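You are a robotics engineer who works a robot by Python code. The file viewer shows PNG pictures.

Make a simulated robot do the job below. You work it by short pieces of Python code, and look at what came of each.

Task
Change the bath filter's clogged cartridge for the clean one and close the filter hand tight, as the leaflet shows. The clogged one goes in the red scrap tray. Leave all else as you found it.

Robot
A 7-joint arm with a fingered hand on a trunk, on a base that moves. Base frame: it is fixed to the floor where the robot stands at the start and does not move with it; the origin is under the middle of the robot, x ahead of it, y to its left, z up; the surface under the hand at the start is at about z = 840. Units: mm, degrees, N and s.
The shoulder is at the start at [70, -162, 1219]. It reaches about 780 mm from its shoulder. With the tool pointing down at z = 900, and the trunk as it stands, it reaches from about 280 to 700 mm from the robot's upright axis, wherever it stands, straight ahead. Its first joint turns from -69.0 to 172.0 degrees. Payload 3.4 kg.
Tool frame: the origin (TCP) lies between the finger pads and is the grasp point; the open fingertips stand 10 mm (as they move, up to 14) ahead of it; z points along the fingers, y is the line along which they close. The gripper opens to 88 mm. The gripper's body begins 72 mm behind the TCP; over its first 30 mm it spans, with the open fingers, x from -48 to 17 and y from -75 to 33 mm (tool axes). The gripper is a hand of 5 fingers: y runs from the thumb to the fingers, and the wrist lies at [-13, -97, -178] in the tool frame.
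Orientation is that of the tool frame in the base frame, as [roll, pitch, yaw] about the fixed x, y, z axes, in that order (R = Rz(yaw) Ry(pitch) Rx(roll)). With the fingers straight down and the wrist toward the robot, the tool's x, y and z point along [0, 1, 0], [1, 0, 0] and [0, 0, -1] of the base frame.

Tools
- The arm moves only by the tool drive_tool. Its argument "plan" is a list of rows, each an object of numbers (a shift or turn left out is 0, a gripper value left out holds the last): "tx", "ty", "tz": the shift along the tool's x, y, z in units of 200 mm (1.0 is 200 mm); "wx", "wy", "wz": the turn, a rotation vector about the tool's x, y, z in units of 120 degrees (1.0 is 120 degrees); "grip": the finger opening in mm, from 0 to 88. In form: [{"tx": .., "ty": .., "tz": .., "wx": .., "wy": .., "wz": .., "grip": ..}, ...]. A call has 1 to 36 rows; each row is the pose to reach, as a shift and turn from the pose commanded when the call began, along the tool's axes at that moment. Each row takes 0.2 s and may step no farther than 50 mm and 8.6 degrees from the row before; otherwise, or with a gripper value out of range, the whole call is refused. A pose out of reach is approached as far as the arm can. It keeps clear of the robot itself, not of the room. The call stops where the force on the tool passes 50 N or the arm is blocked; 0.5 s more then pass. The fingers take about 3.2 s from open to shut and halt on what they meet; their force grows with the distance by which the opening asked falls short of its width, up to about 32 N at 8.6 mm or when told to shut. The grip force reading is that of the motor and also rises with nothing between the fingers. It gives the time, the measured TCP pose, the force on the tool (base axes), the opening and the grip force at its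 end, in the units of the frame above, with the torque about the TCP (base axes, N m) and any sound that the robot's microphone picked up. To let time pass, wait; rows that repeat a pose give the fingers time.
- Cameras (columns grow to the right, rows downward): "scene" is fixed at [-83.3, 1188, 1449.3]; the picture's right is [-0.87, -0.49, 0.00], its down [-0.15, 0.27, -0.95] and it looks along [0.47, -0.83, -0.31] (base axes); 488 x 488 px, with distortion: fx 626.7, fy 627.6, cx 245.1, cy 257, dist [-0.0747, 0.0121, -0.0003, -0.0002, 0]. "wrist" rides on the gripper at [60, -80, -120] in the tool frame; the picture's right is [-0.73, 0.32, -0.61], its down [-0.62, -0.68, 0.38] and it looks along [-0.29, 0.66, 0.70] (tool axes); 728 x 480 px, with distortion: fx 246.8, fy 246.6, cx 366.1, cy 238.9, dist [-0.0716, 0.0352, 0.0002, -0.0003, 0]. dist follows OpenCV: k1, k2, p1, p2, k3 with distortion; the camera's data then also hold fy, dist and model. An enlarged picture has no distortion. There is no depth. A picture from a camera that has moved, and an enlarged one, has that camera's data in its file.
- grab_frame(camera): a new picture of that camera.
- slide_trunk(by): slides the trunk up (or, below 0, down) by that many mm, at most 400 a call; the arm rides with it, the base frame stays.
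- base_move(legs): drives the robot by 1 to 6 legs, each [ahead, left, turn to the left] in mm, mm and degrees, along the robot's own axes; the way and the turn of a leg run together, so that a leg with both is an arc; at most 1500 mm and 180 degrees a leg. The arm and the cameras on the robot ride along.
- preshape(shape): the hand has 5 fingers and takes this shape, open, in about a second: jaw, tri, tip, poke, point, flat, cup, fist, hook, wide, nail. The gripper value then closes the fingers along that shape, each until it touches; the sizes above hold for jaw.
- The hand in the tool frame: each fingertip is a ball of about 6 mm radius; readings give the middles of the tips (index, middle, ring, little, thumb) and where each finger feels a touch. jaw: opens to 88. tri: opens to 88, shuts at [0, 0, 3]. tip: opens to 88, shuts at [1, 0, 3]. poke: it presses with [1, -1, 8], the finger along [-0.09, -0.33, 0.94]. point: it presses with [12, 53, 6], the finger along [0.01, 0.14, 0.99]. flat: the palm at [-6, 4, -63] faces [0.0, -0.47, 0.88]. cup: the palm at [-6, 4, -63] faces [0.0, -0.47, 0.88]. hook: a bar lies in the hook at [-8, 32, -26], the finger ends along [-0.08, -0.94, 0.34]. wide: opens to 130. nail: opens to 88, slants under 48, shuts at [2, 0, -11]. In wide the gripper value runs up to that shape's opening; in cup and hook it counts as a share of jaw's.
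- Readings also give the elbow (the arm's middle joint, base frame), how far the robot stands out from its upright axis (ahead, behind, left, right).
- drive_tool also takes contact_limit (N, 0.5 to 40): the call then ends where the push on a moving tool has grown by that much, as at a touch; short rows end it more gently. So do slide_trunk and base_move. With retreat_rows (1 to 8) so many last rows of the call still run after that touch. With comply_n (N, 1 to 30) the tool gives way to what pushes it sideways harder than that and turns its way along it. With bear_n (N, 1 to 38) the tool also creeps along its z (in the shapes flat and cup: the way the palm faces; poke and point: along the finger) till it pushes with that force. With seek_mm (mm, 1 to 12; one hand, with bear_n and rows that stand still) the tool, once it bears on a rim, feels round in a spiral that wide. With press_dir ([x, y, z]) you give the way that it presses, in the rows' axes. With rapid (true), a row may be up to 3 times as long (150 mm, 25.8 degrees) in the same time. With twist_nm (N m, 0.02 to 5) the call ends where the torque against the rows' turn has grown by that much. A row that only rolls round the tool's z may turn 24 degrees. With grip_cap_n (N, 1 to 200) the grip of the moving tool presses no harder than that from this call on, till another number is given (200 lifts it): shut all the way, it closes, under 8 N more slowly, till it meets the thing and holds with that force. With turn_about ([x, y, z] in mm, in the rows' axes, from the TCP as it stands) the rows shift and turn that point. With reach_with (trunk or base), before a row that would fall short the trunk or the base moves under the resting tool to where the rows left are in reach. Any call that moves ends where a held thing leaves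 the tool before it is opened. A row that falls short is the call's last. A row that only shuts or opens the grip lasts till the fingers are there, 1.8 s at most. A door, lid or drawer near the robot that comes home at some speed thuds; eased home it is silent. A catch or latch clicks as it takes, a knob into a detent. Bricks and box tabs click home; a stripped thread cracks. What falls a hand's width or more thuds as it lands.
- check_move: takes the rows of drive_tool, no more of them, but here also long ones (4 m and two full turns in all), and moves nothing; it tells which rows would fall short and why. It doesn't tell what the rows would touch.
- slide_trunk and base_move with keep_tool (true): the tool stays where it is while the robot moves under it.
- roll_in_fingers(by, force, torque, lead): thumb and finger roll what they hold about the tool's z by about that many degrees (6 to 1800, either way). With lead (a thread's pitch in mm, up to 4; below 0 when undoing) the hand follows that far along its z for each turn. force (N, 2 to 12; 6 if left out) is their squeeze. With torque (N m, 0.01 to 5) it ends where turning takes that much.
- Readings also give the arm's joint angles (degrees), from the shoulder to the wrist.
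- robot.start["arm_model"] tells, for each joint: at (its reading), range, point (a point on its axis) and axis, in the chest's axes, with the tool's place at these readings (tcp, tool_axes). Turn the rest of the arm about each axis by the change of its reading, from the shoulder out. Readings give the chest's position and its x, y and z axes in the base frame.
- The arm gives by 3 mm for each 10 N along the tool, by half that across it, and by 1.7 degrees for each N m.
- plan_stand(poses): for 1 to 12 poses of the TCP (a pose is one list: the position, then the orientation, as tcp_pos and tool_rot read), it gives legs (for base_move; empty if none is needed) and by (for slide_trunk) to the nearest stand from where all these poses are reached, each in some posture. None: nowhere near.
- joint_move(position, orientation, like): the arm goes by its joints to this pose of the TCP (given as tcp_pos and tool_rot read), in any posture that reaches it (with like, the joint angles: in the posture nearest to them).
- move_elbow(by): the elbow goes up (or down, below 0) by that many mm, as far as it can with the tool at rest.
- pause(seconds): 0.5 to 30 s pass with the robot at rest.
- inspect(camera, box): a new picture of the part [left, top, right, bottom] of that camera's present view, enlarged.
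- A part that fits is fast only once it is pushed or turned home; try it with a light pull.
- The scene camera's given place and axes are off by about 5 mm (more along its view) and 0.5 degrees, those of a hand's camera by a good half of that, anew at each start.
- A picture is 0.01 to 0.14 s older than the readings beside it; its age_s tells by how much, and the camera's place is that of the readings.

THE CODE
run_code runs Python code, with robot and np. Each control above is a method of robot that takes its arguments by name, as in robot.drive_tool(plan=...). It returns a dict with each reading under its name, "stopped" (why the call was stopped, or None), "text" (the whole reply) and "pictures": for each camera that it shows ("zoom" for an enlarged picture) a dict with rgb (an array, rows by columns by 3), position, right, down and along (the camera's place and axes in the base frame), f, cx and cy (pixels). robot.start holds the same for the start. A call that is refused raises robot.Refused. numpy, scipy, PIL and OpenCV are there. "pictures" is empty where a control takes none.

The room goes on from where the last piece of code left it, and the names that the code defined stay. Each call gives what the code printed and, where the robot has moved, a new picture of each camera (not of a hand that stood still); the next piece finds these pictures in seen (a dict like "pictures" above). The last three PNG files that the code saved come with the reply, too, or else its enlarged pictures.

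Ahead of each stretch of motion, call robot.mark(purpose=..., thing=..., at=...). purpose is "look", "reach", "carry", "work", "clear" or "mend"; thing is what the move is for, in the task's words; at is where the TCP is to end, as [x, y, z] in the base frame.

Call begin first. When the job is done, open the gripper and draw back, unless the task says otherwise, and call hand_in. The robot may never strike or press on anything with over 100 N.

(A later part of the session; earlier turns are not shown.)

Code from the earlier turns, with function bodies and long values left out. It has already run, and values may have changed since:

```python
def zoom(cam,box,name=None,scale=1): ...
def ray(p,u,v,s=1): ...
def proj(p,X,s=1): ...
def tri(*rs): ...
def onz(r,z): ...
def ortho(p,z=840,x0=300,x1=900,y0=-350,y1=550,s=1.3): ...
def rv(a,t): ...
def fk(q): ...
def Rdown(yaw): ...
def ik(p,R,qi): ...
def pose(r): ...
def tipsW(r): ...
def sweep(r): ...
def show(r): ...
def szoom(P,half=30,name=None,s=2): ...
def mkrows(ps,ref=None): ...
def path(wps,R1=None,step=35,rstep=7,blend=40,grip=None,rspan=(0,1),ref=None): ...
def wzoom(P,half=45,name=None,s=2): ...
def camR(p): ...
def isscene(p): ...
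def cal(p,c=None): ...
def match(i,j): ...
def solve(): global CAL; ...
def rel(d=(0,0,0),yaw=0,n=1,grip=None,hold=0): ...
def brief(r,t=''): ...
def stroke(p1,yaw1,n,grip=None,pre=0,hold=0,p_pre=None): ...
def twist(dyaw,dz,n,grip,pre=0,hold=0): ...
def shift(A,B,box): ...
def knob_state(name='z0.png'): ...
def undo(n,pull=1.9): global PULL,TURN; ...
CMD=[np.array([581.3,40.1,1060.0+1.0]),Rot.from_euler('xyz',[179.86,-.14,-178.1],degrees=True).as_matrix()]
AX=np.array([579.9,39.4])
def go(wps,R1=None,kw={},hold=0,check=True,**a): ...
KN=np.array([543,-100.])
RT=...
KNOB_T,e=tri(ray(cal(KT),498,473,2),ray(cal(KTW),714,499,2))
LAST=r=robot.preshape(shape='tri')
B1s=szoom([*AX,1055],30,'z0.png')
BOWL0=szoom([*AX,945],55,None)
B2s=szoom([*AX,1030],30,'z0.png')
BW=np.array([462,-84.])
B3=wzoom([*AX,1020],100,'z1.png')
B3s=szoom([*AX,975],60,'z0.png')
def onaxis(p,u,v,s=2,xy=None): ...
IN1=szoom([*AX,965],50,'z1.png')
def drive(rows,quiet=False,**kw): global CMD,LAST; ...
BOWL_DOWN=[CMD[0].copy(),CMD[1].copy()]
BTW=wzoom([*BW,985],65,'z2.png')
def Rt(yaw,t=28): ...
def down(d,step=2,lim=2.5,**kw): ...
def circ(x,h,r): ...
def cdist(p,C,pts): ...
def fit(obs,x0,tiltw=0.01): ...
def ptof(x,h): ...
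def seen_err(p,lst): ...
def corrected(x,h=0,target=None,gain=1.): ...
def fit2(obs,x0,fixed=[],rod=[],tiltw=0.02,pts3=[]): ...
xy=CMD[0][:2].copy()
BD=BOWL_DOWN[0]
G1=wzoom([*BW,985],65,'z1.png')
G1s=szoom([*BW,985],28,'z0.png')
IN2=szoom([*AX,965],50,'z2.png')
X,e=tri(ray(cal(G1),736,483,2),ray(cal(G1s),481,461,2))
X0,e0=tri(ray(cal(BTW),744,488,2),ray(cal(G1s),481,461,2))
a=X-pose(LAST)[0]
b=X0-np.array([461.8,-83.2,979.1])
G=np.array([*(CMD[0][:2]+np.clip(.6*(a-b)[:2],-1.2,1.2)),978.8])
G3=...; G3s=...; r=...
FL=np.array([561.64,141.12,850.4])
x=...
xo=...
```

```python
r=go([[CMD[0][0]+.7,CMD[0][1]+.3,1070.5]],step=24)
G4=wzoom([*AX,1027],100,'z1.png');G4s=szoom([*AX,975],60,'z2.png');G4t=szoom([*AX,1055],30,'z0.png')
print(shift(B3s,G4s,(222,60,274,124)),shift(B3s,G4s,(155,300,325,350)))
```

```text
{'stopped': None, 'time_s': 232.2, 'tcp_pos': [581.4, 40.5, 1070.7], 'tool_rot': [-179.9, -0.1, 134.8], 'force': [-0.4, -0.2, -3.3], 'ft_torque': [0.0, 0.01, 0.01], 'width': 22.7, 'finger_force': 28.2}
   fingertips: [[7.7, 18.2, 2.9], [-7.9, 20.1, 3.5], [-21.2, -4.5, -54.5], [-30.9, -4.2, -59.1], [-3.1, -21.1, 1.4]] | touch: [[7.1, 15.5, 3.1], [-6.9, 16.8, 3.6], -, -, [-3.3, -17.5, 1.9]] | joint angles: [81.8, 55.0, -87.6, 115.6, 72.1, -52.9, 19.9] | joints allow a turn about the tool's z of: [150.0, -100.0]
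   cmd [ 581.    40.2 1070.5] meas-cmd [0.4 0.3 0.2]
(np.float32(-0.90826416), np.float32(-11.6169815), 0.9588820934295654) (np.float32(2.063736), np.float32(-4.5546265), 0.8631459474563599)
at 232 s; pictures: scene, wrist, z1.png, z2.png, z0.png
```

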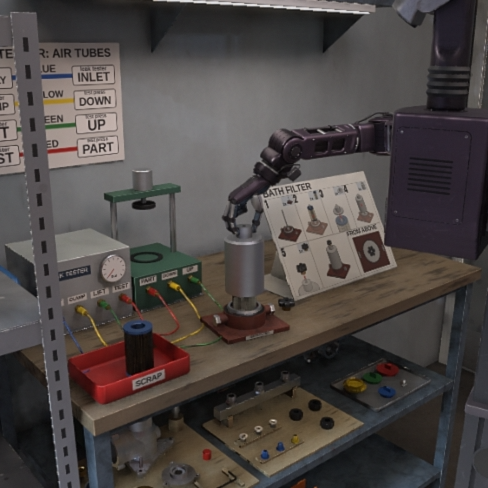

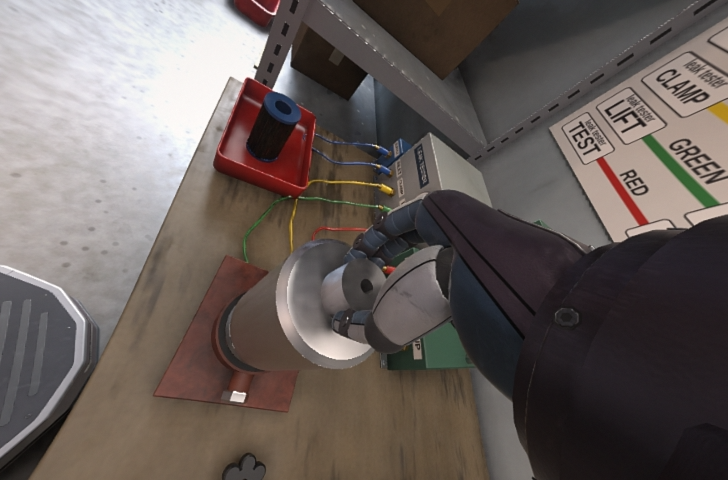

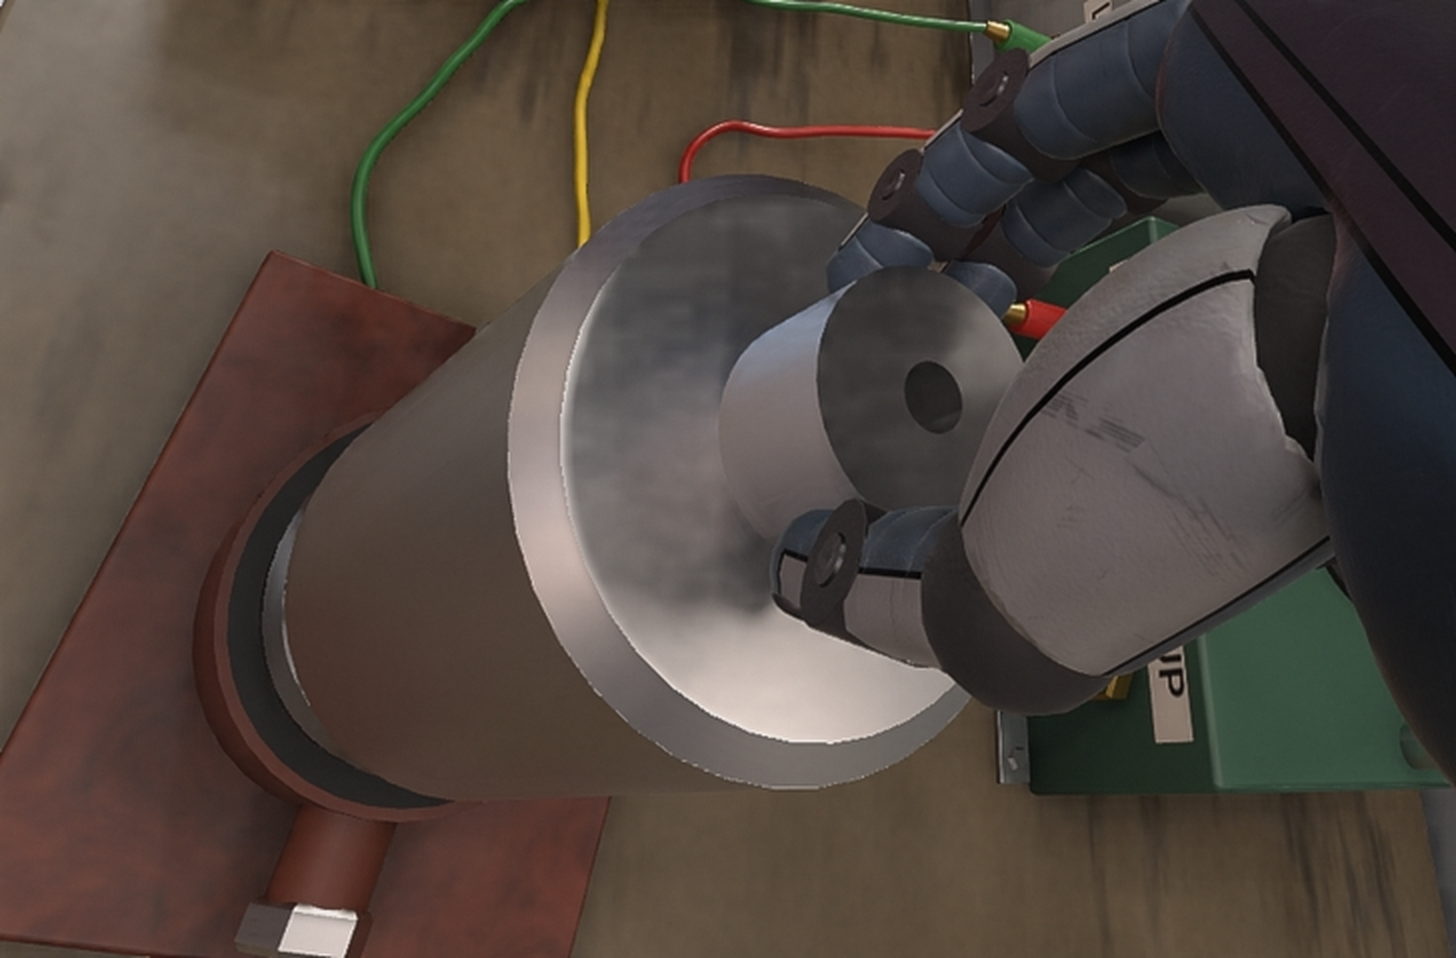

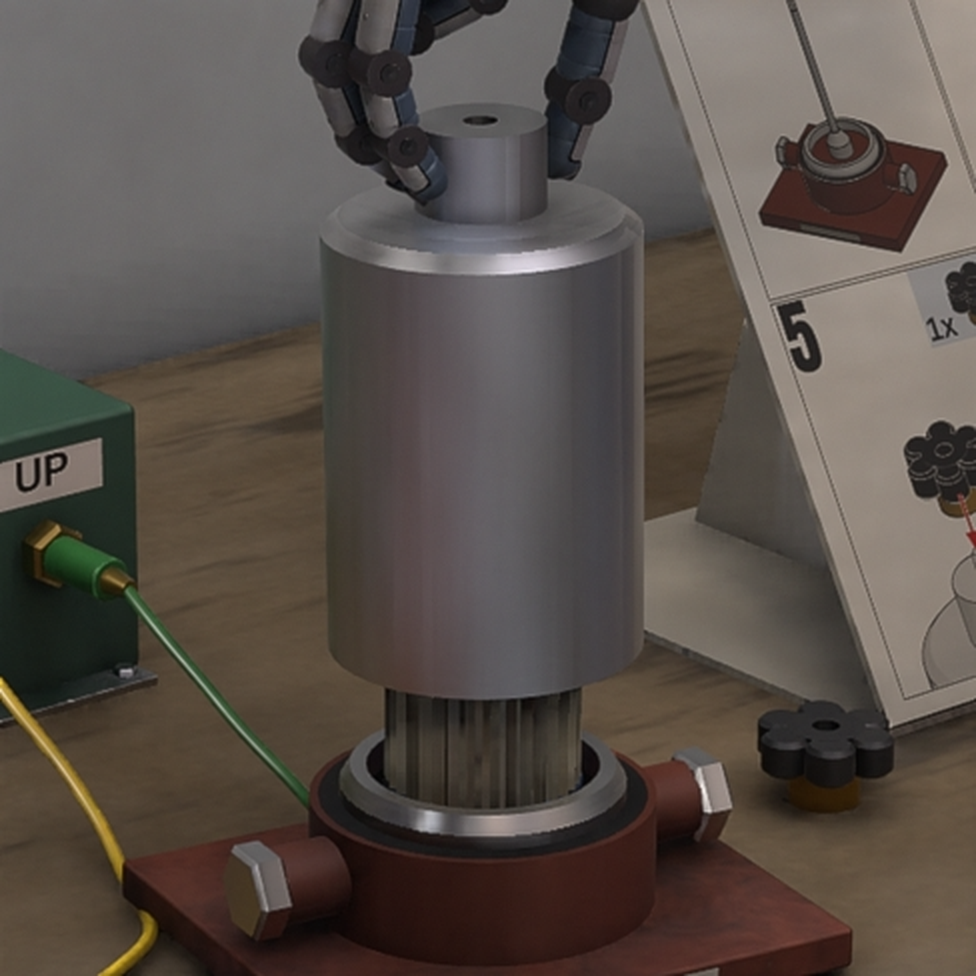

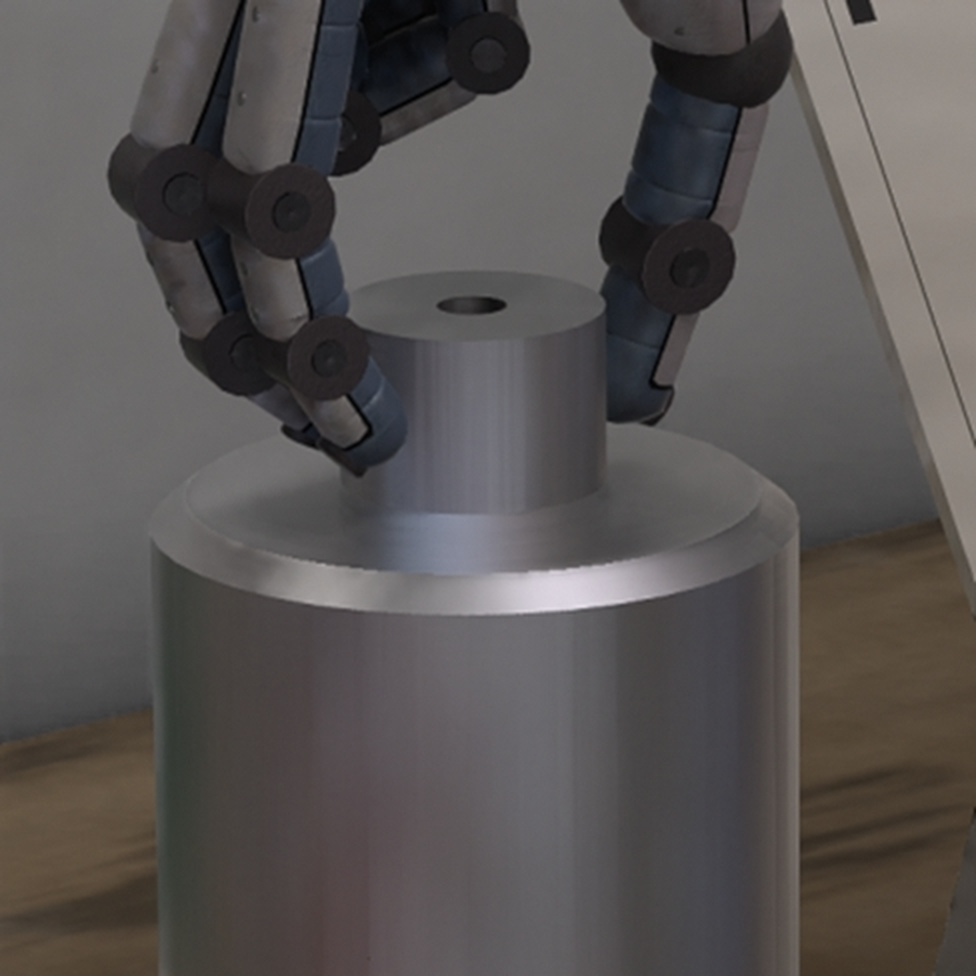

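```python
x=fit2([(G4,0,4.7,[(904,391),(963,404),(928,361),(939,433)]),(G4,0,18,[(816,382),(915,265),(850,287),(838,466),(996,311)]),
  (G4,-28.5,43.7,[(508,457),(750,174),(575,256),(542,617),(640,730),(800,789),(930,740)]),(G4,-150,43.7,[(286,605),(305,513),(308,703),(365,772)]),
  (G4t,0,4.7,[(437,305),(506,305),(471,296),(471,315)]),(G4t,-28.5,43.7,[(149,526),(799,520),(474,615)]),(G4s,-150,43.7,[(328,645),(644,643),(486,698)])],[579,40,1080],
  fixed=[(G4,884.5,48,[(214,630),(254,505),(257,757),(395,822)])],pts3=[(G4,(273,251),FL)])
print('mouth',ptof(x,-27),'rim',ptof(x,-150))
print('then ',ptof(xo,-27),ptof(xo,-150))
u=np.array([np.cos(np.radians(30)),np.sin(np.radians(30))])
for nm,p_,uv in [('now shoulder',G4t,(474,523)),('then shoulder',B3s,(482,252)),('gripped shoulder',B2s,(478,665)),('seated shoulder',B1s,(482.5,845)),('now rim',G4s,(486,644)),('then rim',B3s,(479.5,666))]:
    X,e=onaxis(p_,*uv);print(nm,2*(X[:2]-AX)@u)
```

```text
pose [ 582.19   39.32 1079.91   -0.77    0.6     1.99   -0.4    -1.34] rms 0.48 [-0.1  0.2 -0.1 -0.  -0.4 -0.2 -0.5 -0.   0.2  0.1 -0.6 -0.4  0.9 -0.3 -0.4 -1.1 -0.3  0.3 -0.3  0.1  0.2  0.2  0.4 -0.4  0.4  0.6  0.8  0.1  0.7
 -0.5 -0.2 -0.   0.2  1.1  1.5 -0.1  0.3 -0.   0.   0.3 -0.1 -0.2]
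mouth [ 581.9    38.96 1052.91] rim [580.61  37.31 929.93]
then  [ 581.     40.62 1047.14] [581.78  39.36 924.15]
now shoulder 1.3743007444154112
then shoulder 1.2335015788195207
gripped shoulder 0.4905493559822528
seated shoulder -0.12700935861941182
now rim -0.7227534155290071
then rim 1.0396469440821954
at 232 s; pictures: none, as the robot has not moved
```

```python
x2=x.copy();m=ptof(x,-27)+[-.3,0,0];x2[3:5]=[-.45,.85];x2[:3]+=m-ptof(x2,-27)
p1,R1=corrected(x2,h=-27);print(p1-CMD[0])
ps=[(p1-[0,0,dz],R1,None) for dz in (.5,2,4,6,8,10,12.5,15,19,23,27,31,34,37,39.5,42,44,46,48,50)]
r=drive(mkrows(ps,CMD),contact_limit=5)
G5=wzoom([*AX,1027],100,'z1.png');G5s=szoom([*AX,945],55,'z0.png');print(shift(BOWL0,G5s,(160,125,325,170)))
```

```text
[-1.96  0.3  -0.  ]
{'stopped': "stopped in row 20: the force on the tool changed by as much as was asked; the commanded pose now lies on the row's line, as far along as the tool got", 'time_s': 236.8, 'tcp_pos': [580.4, 40.5, 1024.0], 'tool_rot': [179.1, 0.1, 134.8], 'force': [0.0, -0.3, -1.8], 'ft_torque': [-0.02, 0.0, 0.01], 'width': 22.8, 'finger_force': 28.1}
   fingertips: [[7.7, 18.2, 2.9], [-7.9, 20.1, 3.5], [-21.2, -4.5, -54.5], [-30.9, -4.2, -59.1], [0.1, -20.5, 2.3]] | touch: [[7.3, 15.8, 2.6], [-5.6, 16.7, 3.3], -, -, [0.4, -18.6, 1.7]] | joint angles: [75.3, 54.8, -88.9, 114.2, 65.0, -47.5, 20.7] | joints allow a turn about the tool's z of: [160.0, -120.0] | stopped in row 20: the force on the tool changed by as much as was asked; the commanded pose now lies on the row's line, as far along as the tool got
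   cmd [ 580.4   40.5 1024. ] meas-cmd [0. 0. 0.]
(np.float32(-0.7351837), np.float32(-0.040122986), 0.9561594724655151)
at 237 s; pictures: scene, wrist, z1.png, z0.png
```

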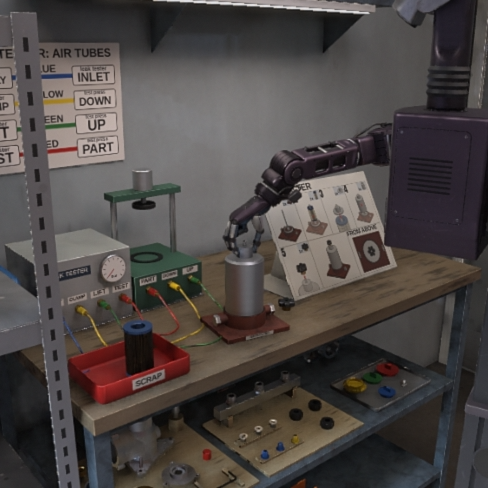

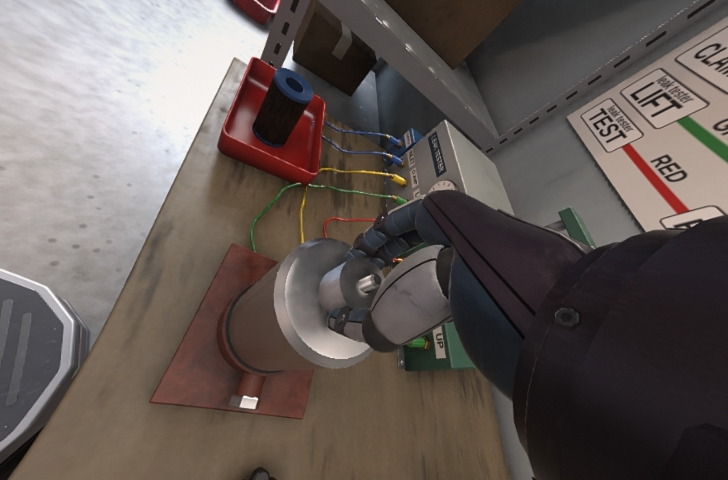

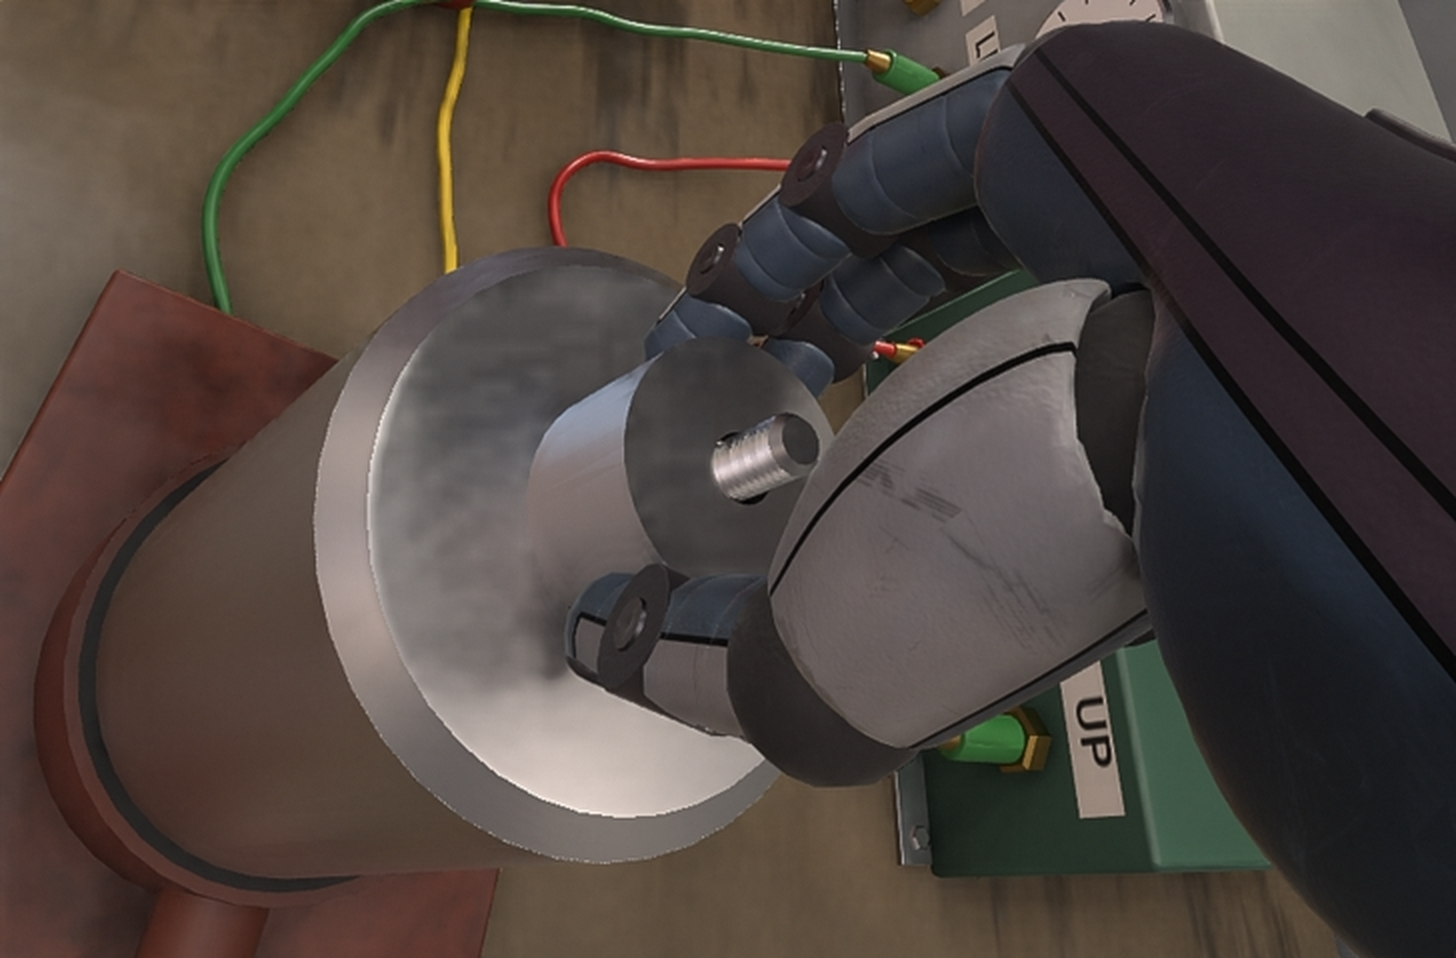

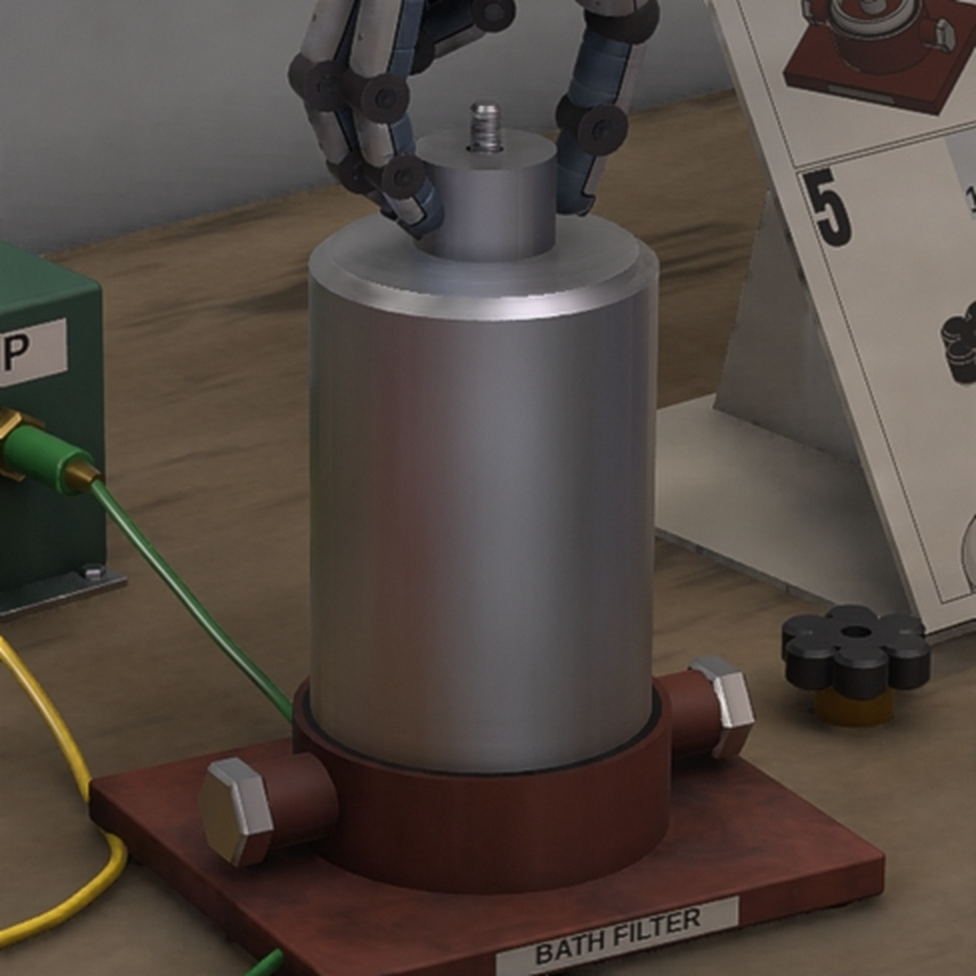

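```python
CMD=[np.array([579.5,40.5,1024.]),R1]
robot.mark(purpose='clear',thing='filter bowl',at=[*AX,1075])
r=drive([dict(grip=48)]*2)
robot.mark(purpose='reach',thing='filter knob',at=[542,-100,860.7])
r=go([[*CMD[0][:2],1082],[537,-95,1078],[542,-100,990],[542,-100,935]],Rdown(122),blend=[18,50,20],step=36,rspan=(.15,.7))
LAST=r=robot.preshape(shape='tip');show(r)
H1k=wzoom([*KN,860],50,'z1.png');H1ks=szoom([*KN,860],24,'z0.png');RT2=szoom([*AX,1040],16,'z2.png');print(shift(RT,RT2,(110,230,370,465)))
```

```text
{'stopped': None, 'time_s': 238.7, 'tcp_pos': [579.6, 40.2, 1025.3], 'tool_rot': [179.0, 0.1, 134.8], 'force': [0.6, -0.5, 0.3], 'ft_torque': [0.01, 0.01, -0.02], 'width': 47.9, 'finger_force': 0.0}
   mean force: [0.36, -0.22, 0.04] | fingertips: [[7.3, 29.8, 3.3], [-7.3, 30.4, 3.0], [-20.9, -6.8, -46.7], [-30.3, -7.1, -52.1], [-0.2, -30.8, 2.5]] | joint angles: [75.2, 54.9, -88.9, 114.4, 64.7, -47.4, 21.0] | joints allow a turn about the tool's z of: [160.0, -120.0]
   cmd [ 579.5   40.5 1024. ] meas-cmd [ 0.1 -0.3  1.3]
{'stopped': None, 'time_s': 241.3, 'tcp_pos': [540.7, -100.8, 937.3], 'tool_rot': [179.9, 0.0, 122.1], 'force': [-0.5, 0.2, 0.6], 'ft_torque': [0.0, 0.0, 0.01], 'width': 47.9, 'finger_force': 0.2}
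   fingertips: [[7.3, 29.8, 3.3], [-7.3, 30.4, 3.0], [-20.9, -6.8, -46.7], [-30.3, -7.1, -52.1], [-0.2, -30.8, 2.5]] | joint angles: [63.7, 72.7, -95.0, 110.8, 57.4, -29.4, 20.1] | joints allow a turn about the tool's z of: [60.0, 0.0]
   cmd [ 542. -100.  935.] meas-cmd [-1.3 -0.8  2.3]
{'stopped': None, 'time_s': 242.2, 'tcp_pos': [540.8, -100.7, 937.3], 'tool_rot': [179.9, 0.0, 122.1], 'force': [0.1, -1.0, -0.2], 'ft_torque': [0.03, 0.01, -0.02], 'width': 83.3, 'finger_force': 0.0}
   fingertips: [[0.4, 48.8, 2.0], [-8.0, -3.2, -34.8], [-20.9, -6.8, -46.7], [-30.3, -7.1, -52.1], [0.5, -50.2, 1.3]] | joint angles: [63.7, 72.7, -94.9, 110.8, 57.3, -29.4, 20.2]
(np.float32(0.8158264), np.float32(-0.1552124), 0.9725178480148315)
at 242 s; pictures: scene, wrist, z1.png, z0.png, z2.png
```

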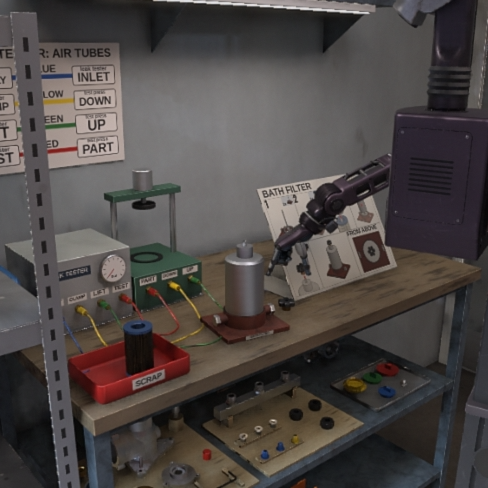

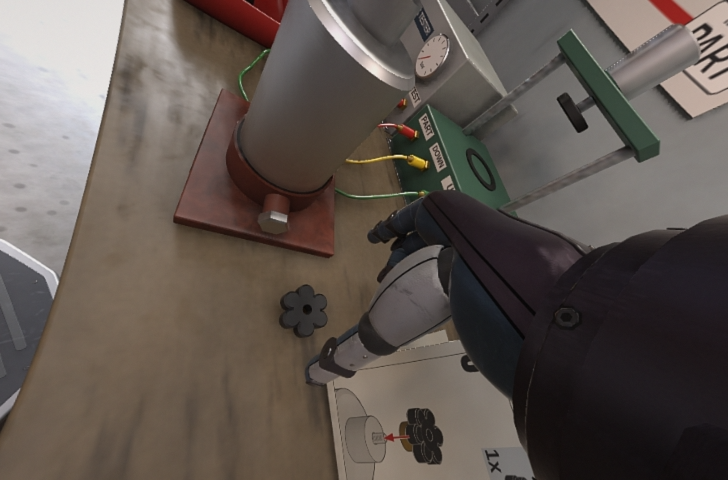

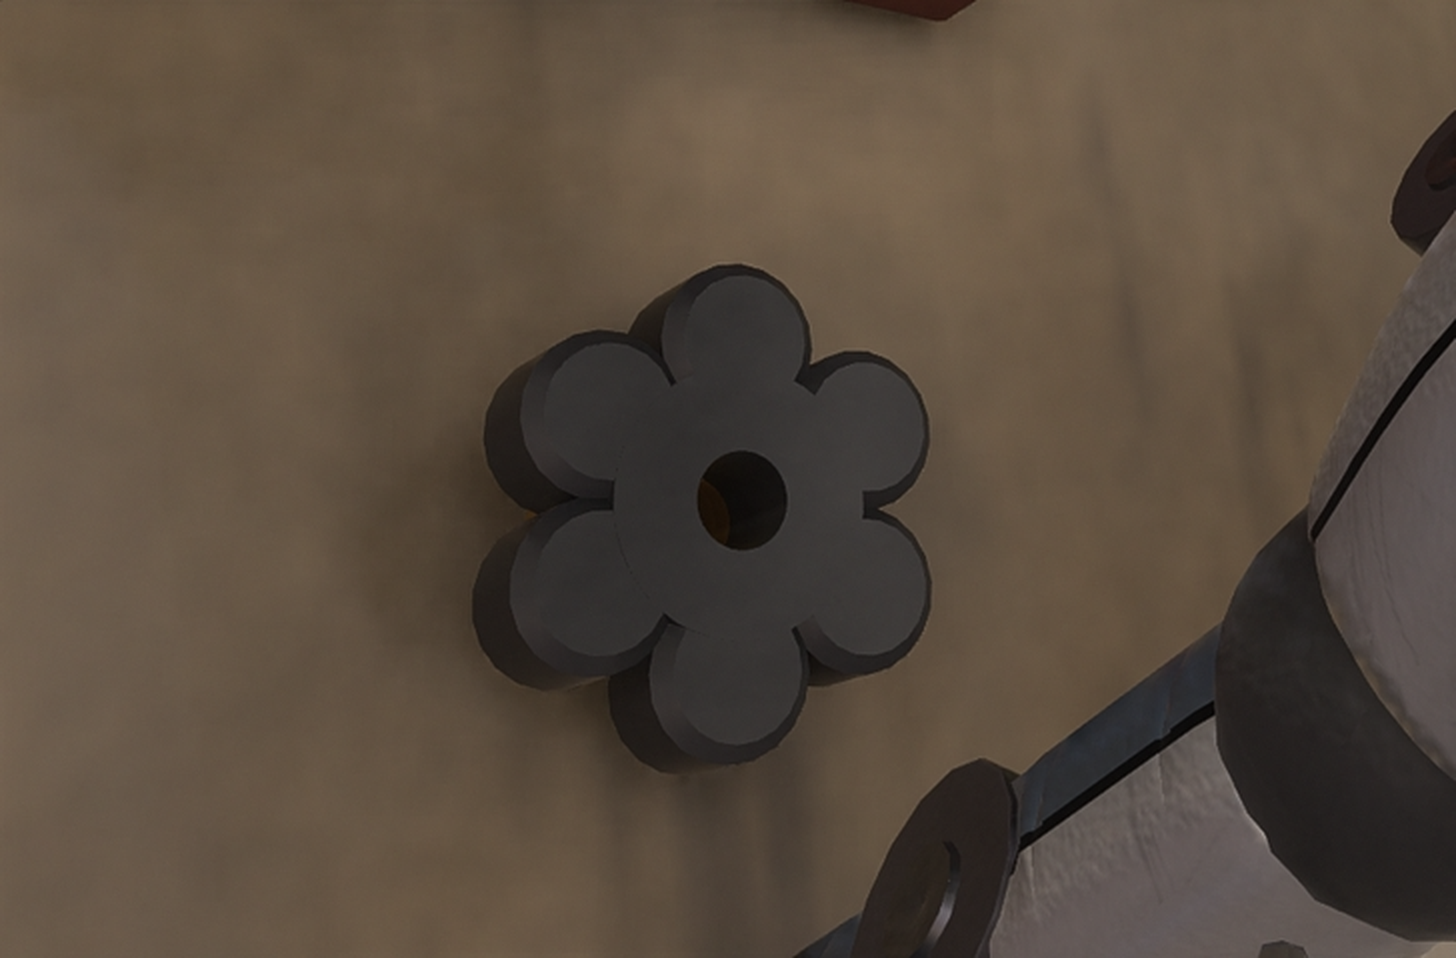

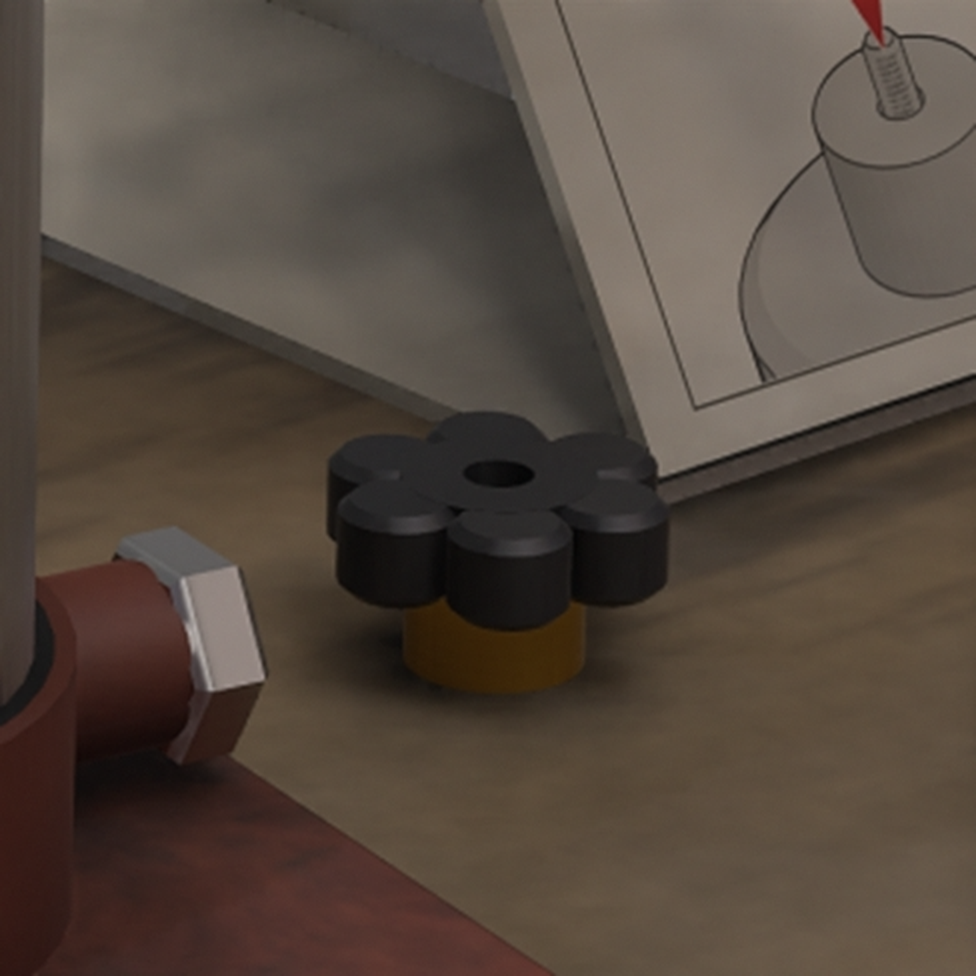

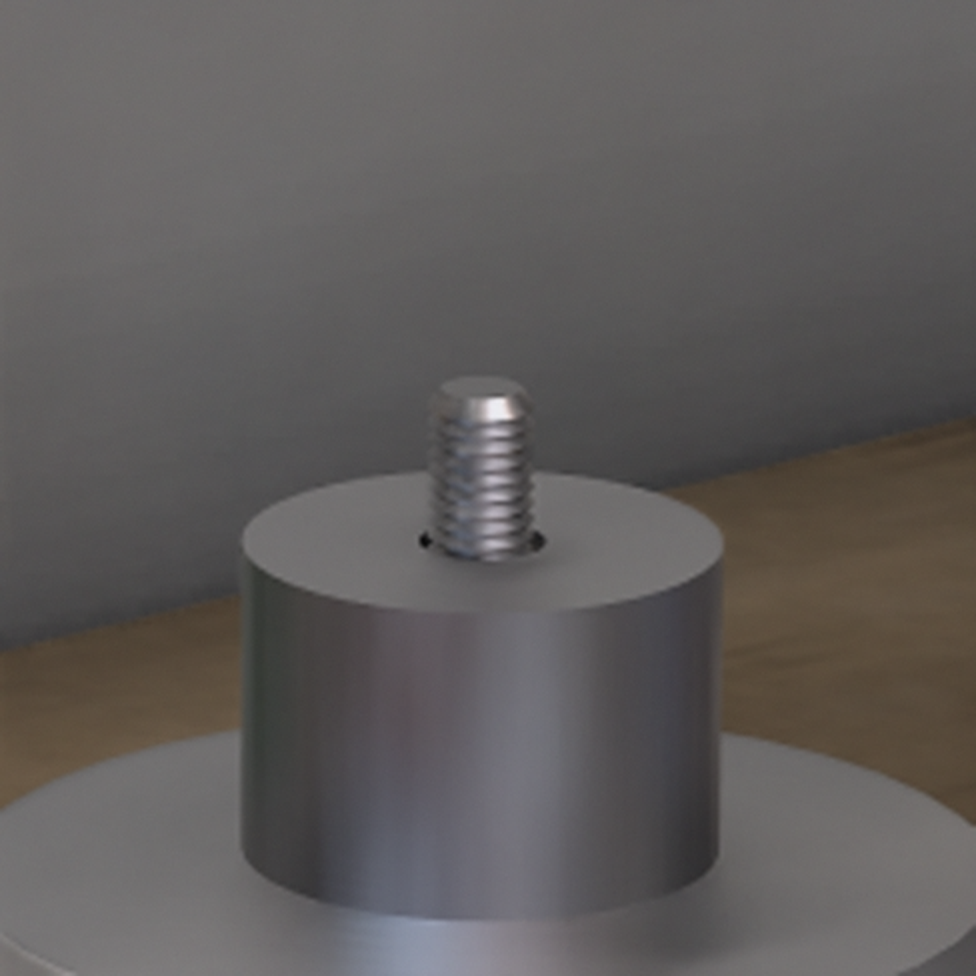

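```python
CMD[0]=CMD[0]+[-.5,-.4,1.4]
X,e=tri(ray(cal(H1k),742,500,2),ray(cal(H1ks),498,473,2));print(X,e,KNOB_T)
V=np.array([onz(ray(cal(H1k),*q,2),X[2]) for q in [(683,376),(805,387),(863,505),(803,620),(674,621),(614,495)]]);d=V-V.mean(0)
an=np.degrees(np.arctan2(d[:,1],d[:,0]));YK2=90+(an%60).mean();print(an%60,YK2)
G=(X+KNOB_T)/2+[.6,-.2,-3.3];print(G)
r=go([G],Rdown(YK2),step=18,grip=48)
H2k=wzoom([*KN,860],65,'z1.png');H2ks=szoom([*KN,860],24,'z0.png')
```

```text
[540.55 -99.93 864.13] [0.52, 0.52] [540.66 -99.65 864.23]
[31.65 32.01 31.46 32.47 31.84 32.4 ] 121.97299168580801
[541.2  -99.99 860.88]
{'stopped': None, 'time_s': 244.0, 'tcp_pos': [540.4, -99.1, 861.7], 'tool_rot': [179.9, 0.0, 122.1], 'force': [-0.7, 0.0, -0.2], 'ft_torque': [-0.02, 0.01, 0.01], 'width': 47.9, 'finger_force': 0.0}
   fingertips: [[0.0, 29.4, 2.7], [-7.1, -2.9, -39.3], [-21.1, -6.3, -45.5], [-30.8, -6.6, -52.4], [-0.2, -31.2, 3.6]] | joint angles: [53.3, 65.6, -94.5, 99.5, 48.1, -20.6, 24.4] | joints allow a turn about the tool's z of: [70.0, 0.0]
   cmd [541.2  -99.99 860.88] meas-cmd [-0.8   0.89  0.82]
at 244 s; pictures: scene, wrist, z1.png, z0.png
```

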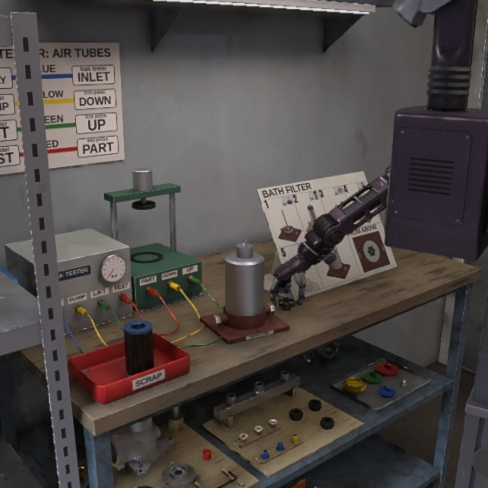

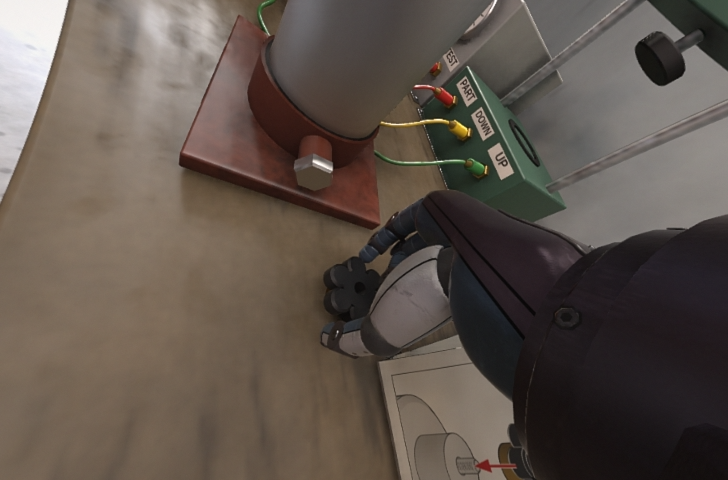

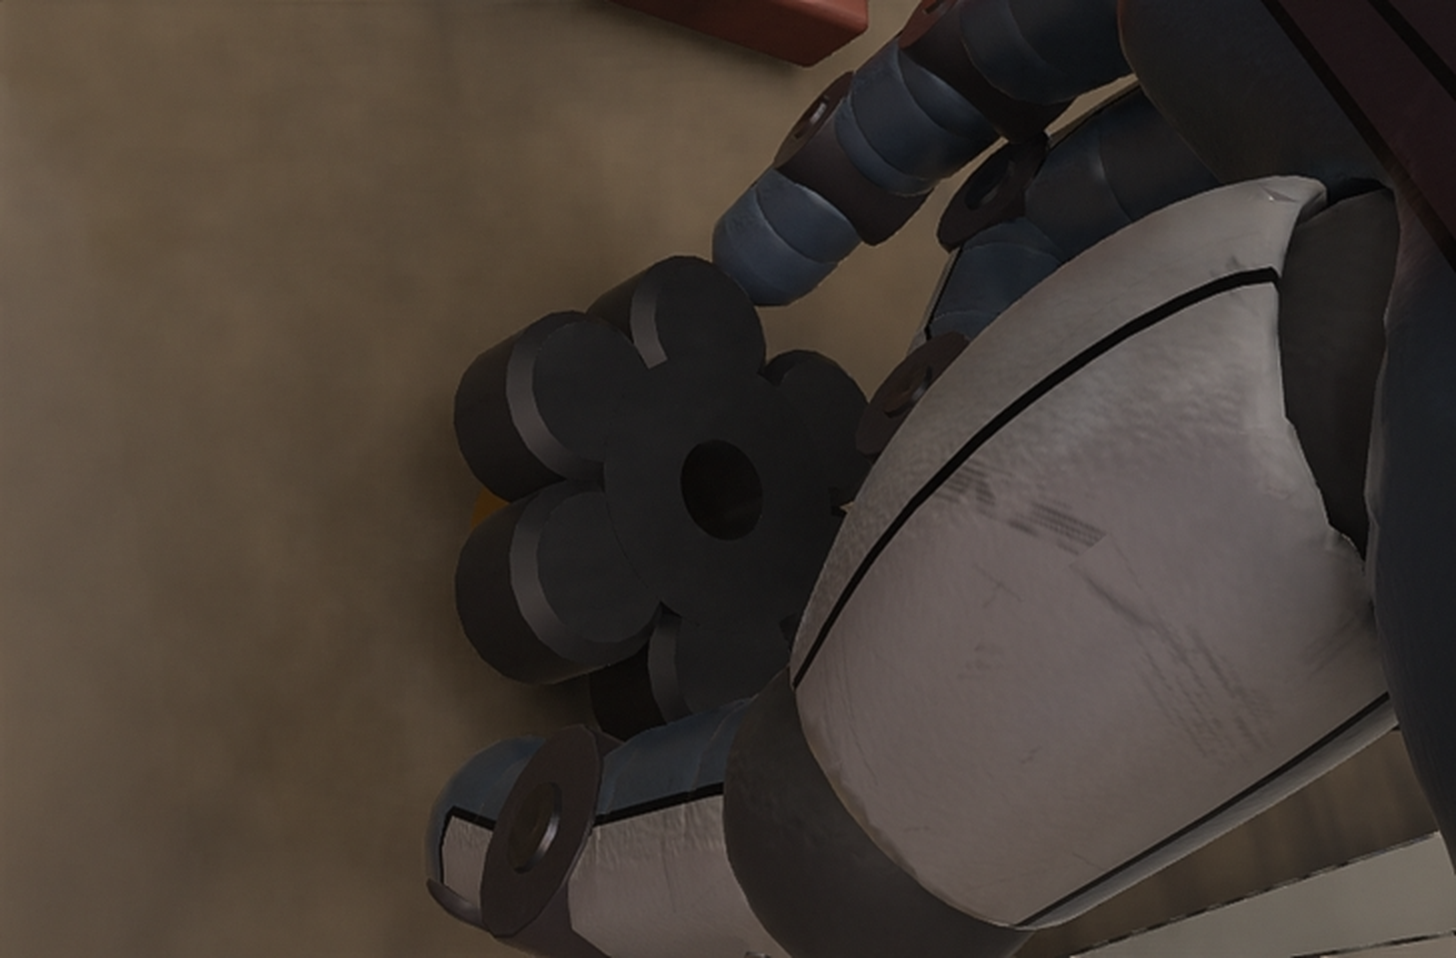

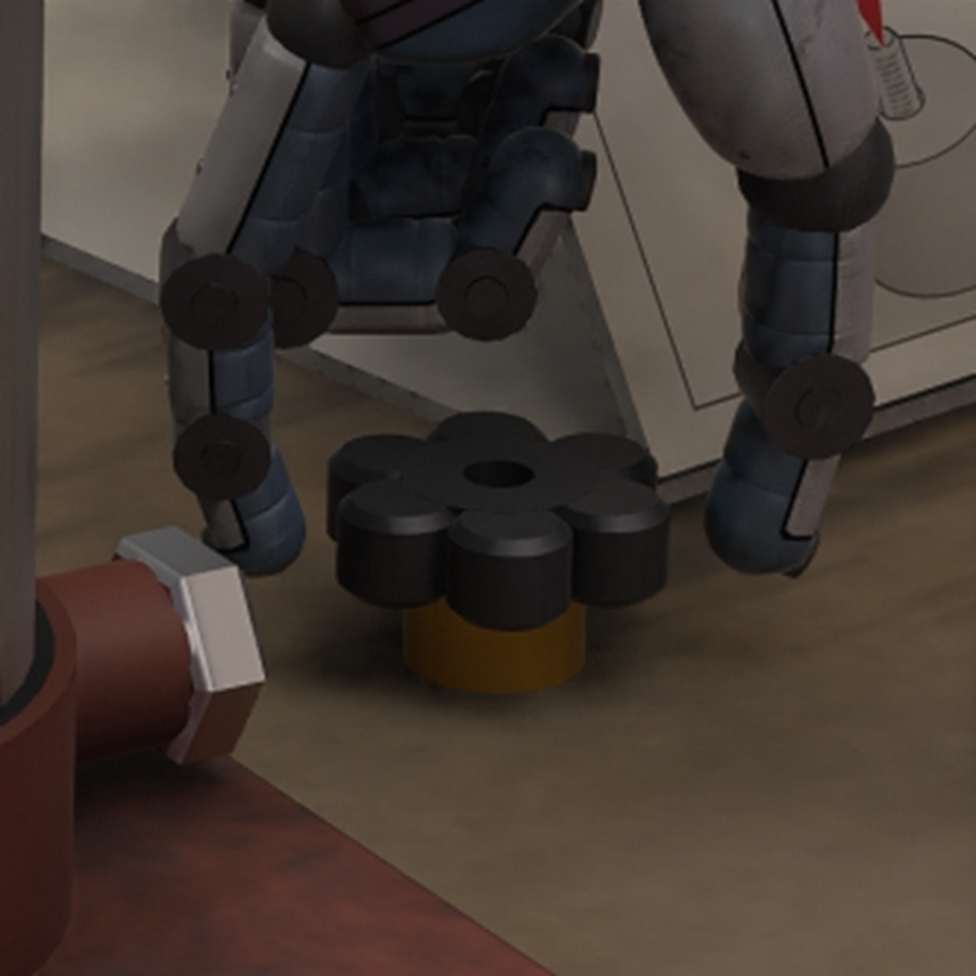

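```python
p1=CMD[0]+[.9,.4,0]
r=drive(mkrows([(p1,CMD[1],42),(p1,CMD[1],22),(p1,CMD[1],22)],CMD),grip_cap_n=12)
robot.mark(purpose='carry',thing='filter knob',at=[*AX,1061])
if 25<r['width']<36:
    r=go([[p1[0],p1[1],970],[535,-95,1095],[581,39.6,1095],[581,39.6,1073]],Rdown(182),rspan=(.4,.92),step=35,rstep=8,blend=[30,55,12])
    J1=wzoom([*AX,1060],70,'z1.png');J1s=szoom([580.3,39.2,1055],24,'z0.png')
```

```text
{'stopped': None, 'time_s': 245.4, 'tcp_pos': [542.3, -99.1, 862.0], 'tool_rot': [179.9, 0.0, 122.1], 'force': [0.2, 0.1, -1.2], 'ft_torque': [-0.02, 0.01, 0.01], 'width': 33.0, 'finger_force': 5.5}
   mean force: [0.14, 0.03, 0.27] | fingertips: [[0.4, 22.2, 3.0], [-7.0, -3.0, -45.5], [-21.4, -5.3, -51.0], [-29.5, -7.0, -56.7], [-0.2, -22.5, 1.9]] | touch: [[1.8, 18.6, 2.5], -, -, -, [0.5, -17.9, 2.0]] | joint angles: [53.4, 65.4, -94.5, 99.3, 48.1, -20.6, 24.4] | joints allow a turn about the tool's z of: [70.0, 0.0]
   cmd [542.1  -99.59 860.88] meas-cmd [0.2  0.49 1.12]
{'stopped': None, 'time_s': 249.5, 'tcp_pos': [581.4, 39.0, 1072.0], 'tool_rot': [180.0, -0.1, -178.2], 'force': [-1.5, 0.2, 0.0], 'ft_torque': [0.0, -0.01, 0.01], 'width': 30.8, 'finger_force': 5.5}
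   fingertips: [[0.4, 22.2, 3.0], [-6.7, -1.9, -48.3], [-21.2, -2.4, -55.1], [-30.8, -4.7, -58.8], [-0.9, -23.5, 2.7]] | touch: [[0.0, 18.2, 3.0], -, -, -, [1.3, -17.7, 2.4]] | joint angles: [81.0, 48.2, -84.2, 94.3, 112.5, -64.9, -52.5] | joints allow a turn about the tool's z of: [200.0, -60.0]
   cmd [ 581.    39.6 1073. ] meas-cmd [ 0.4 -0.6 -1. ]
at 250 s; pictures: scene, wrist, z1.png, z0.png
```

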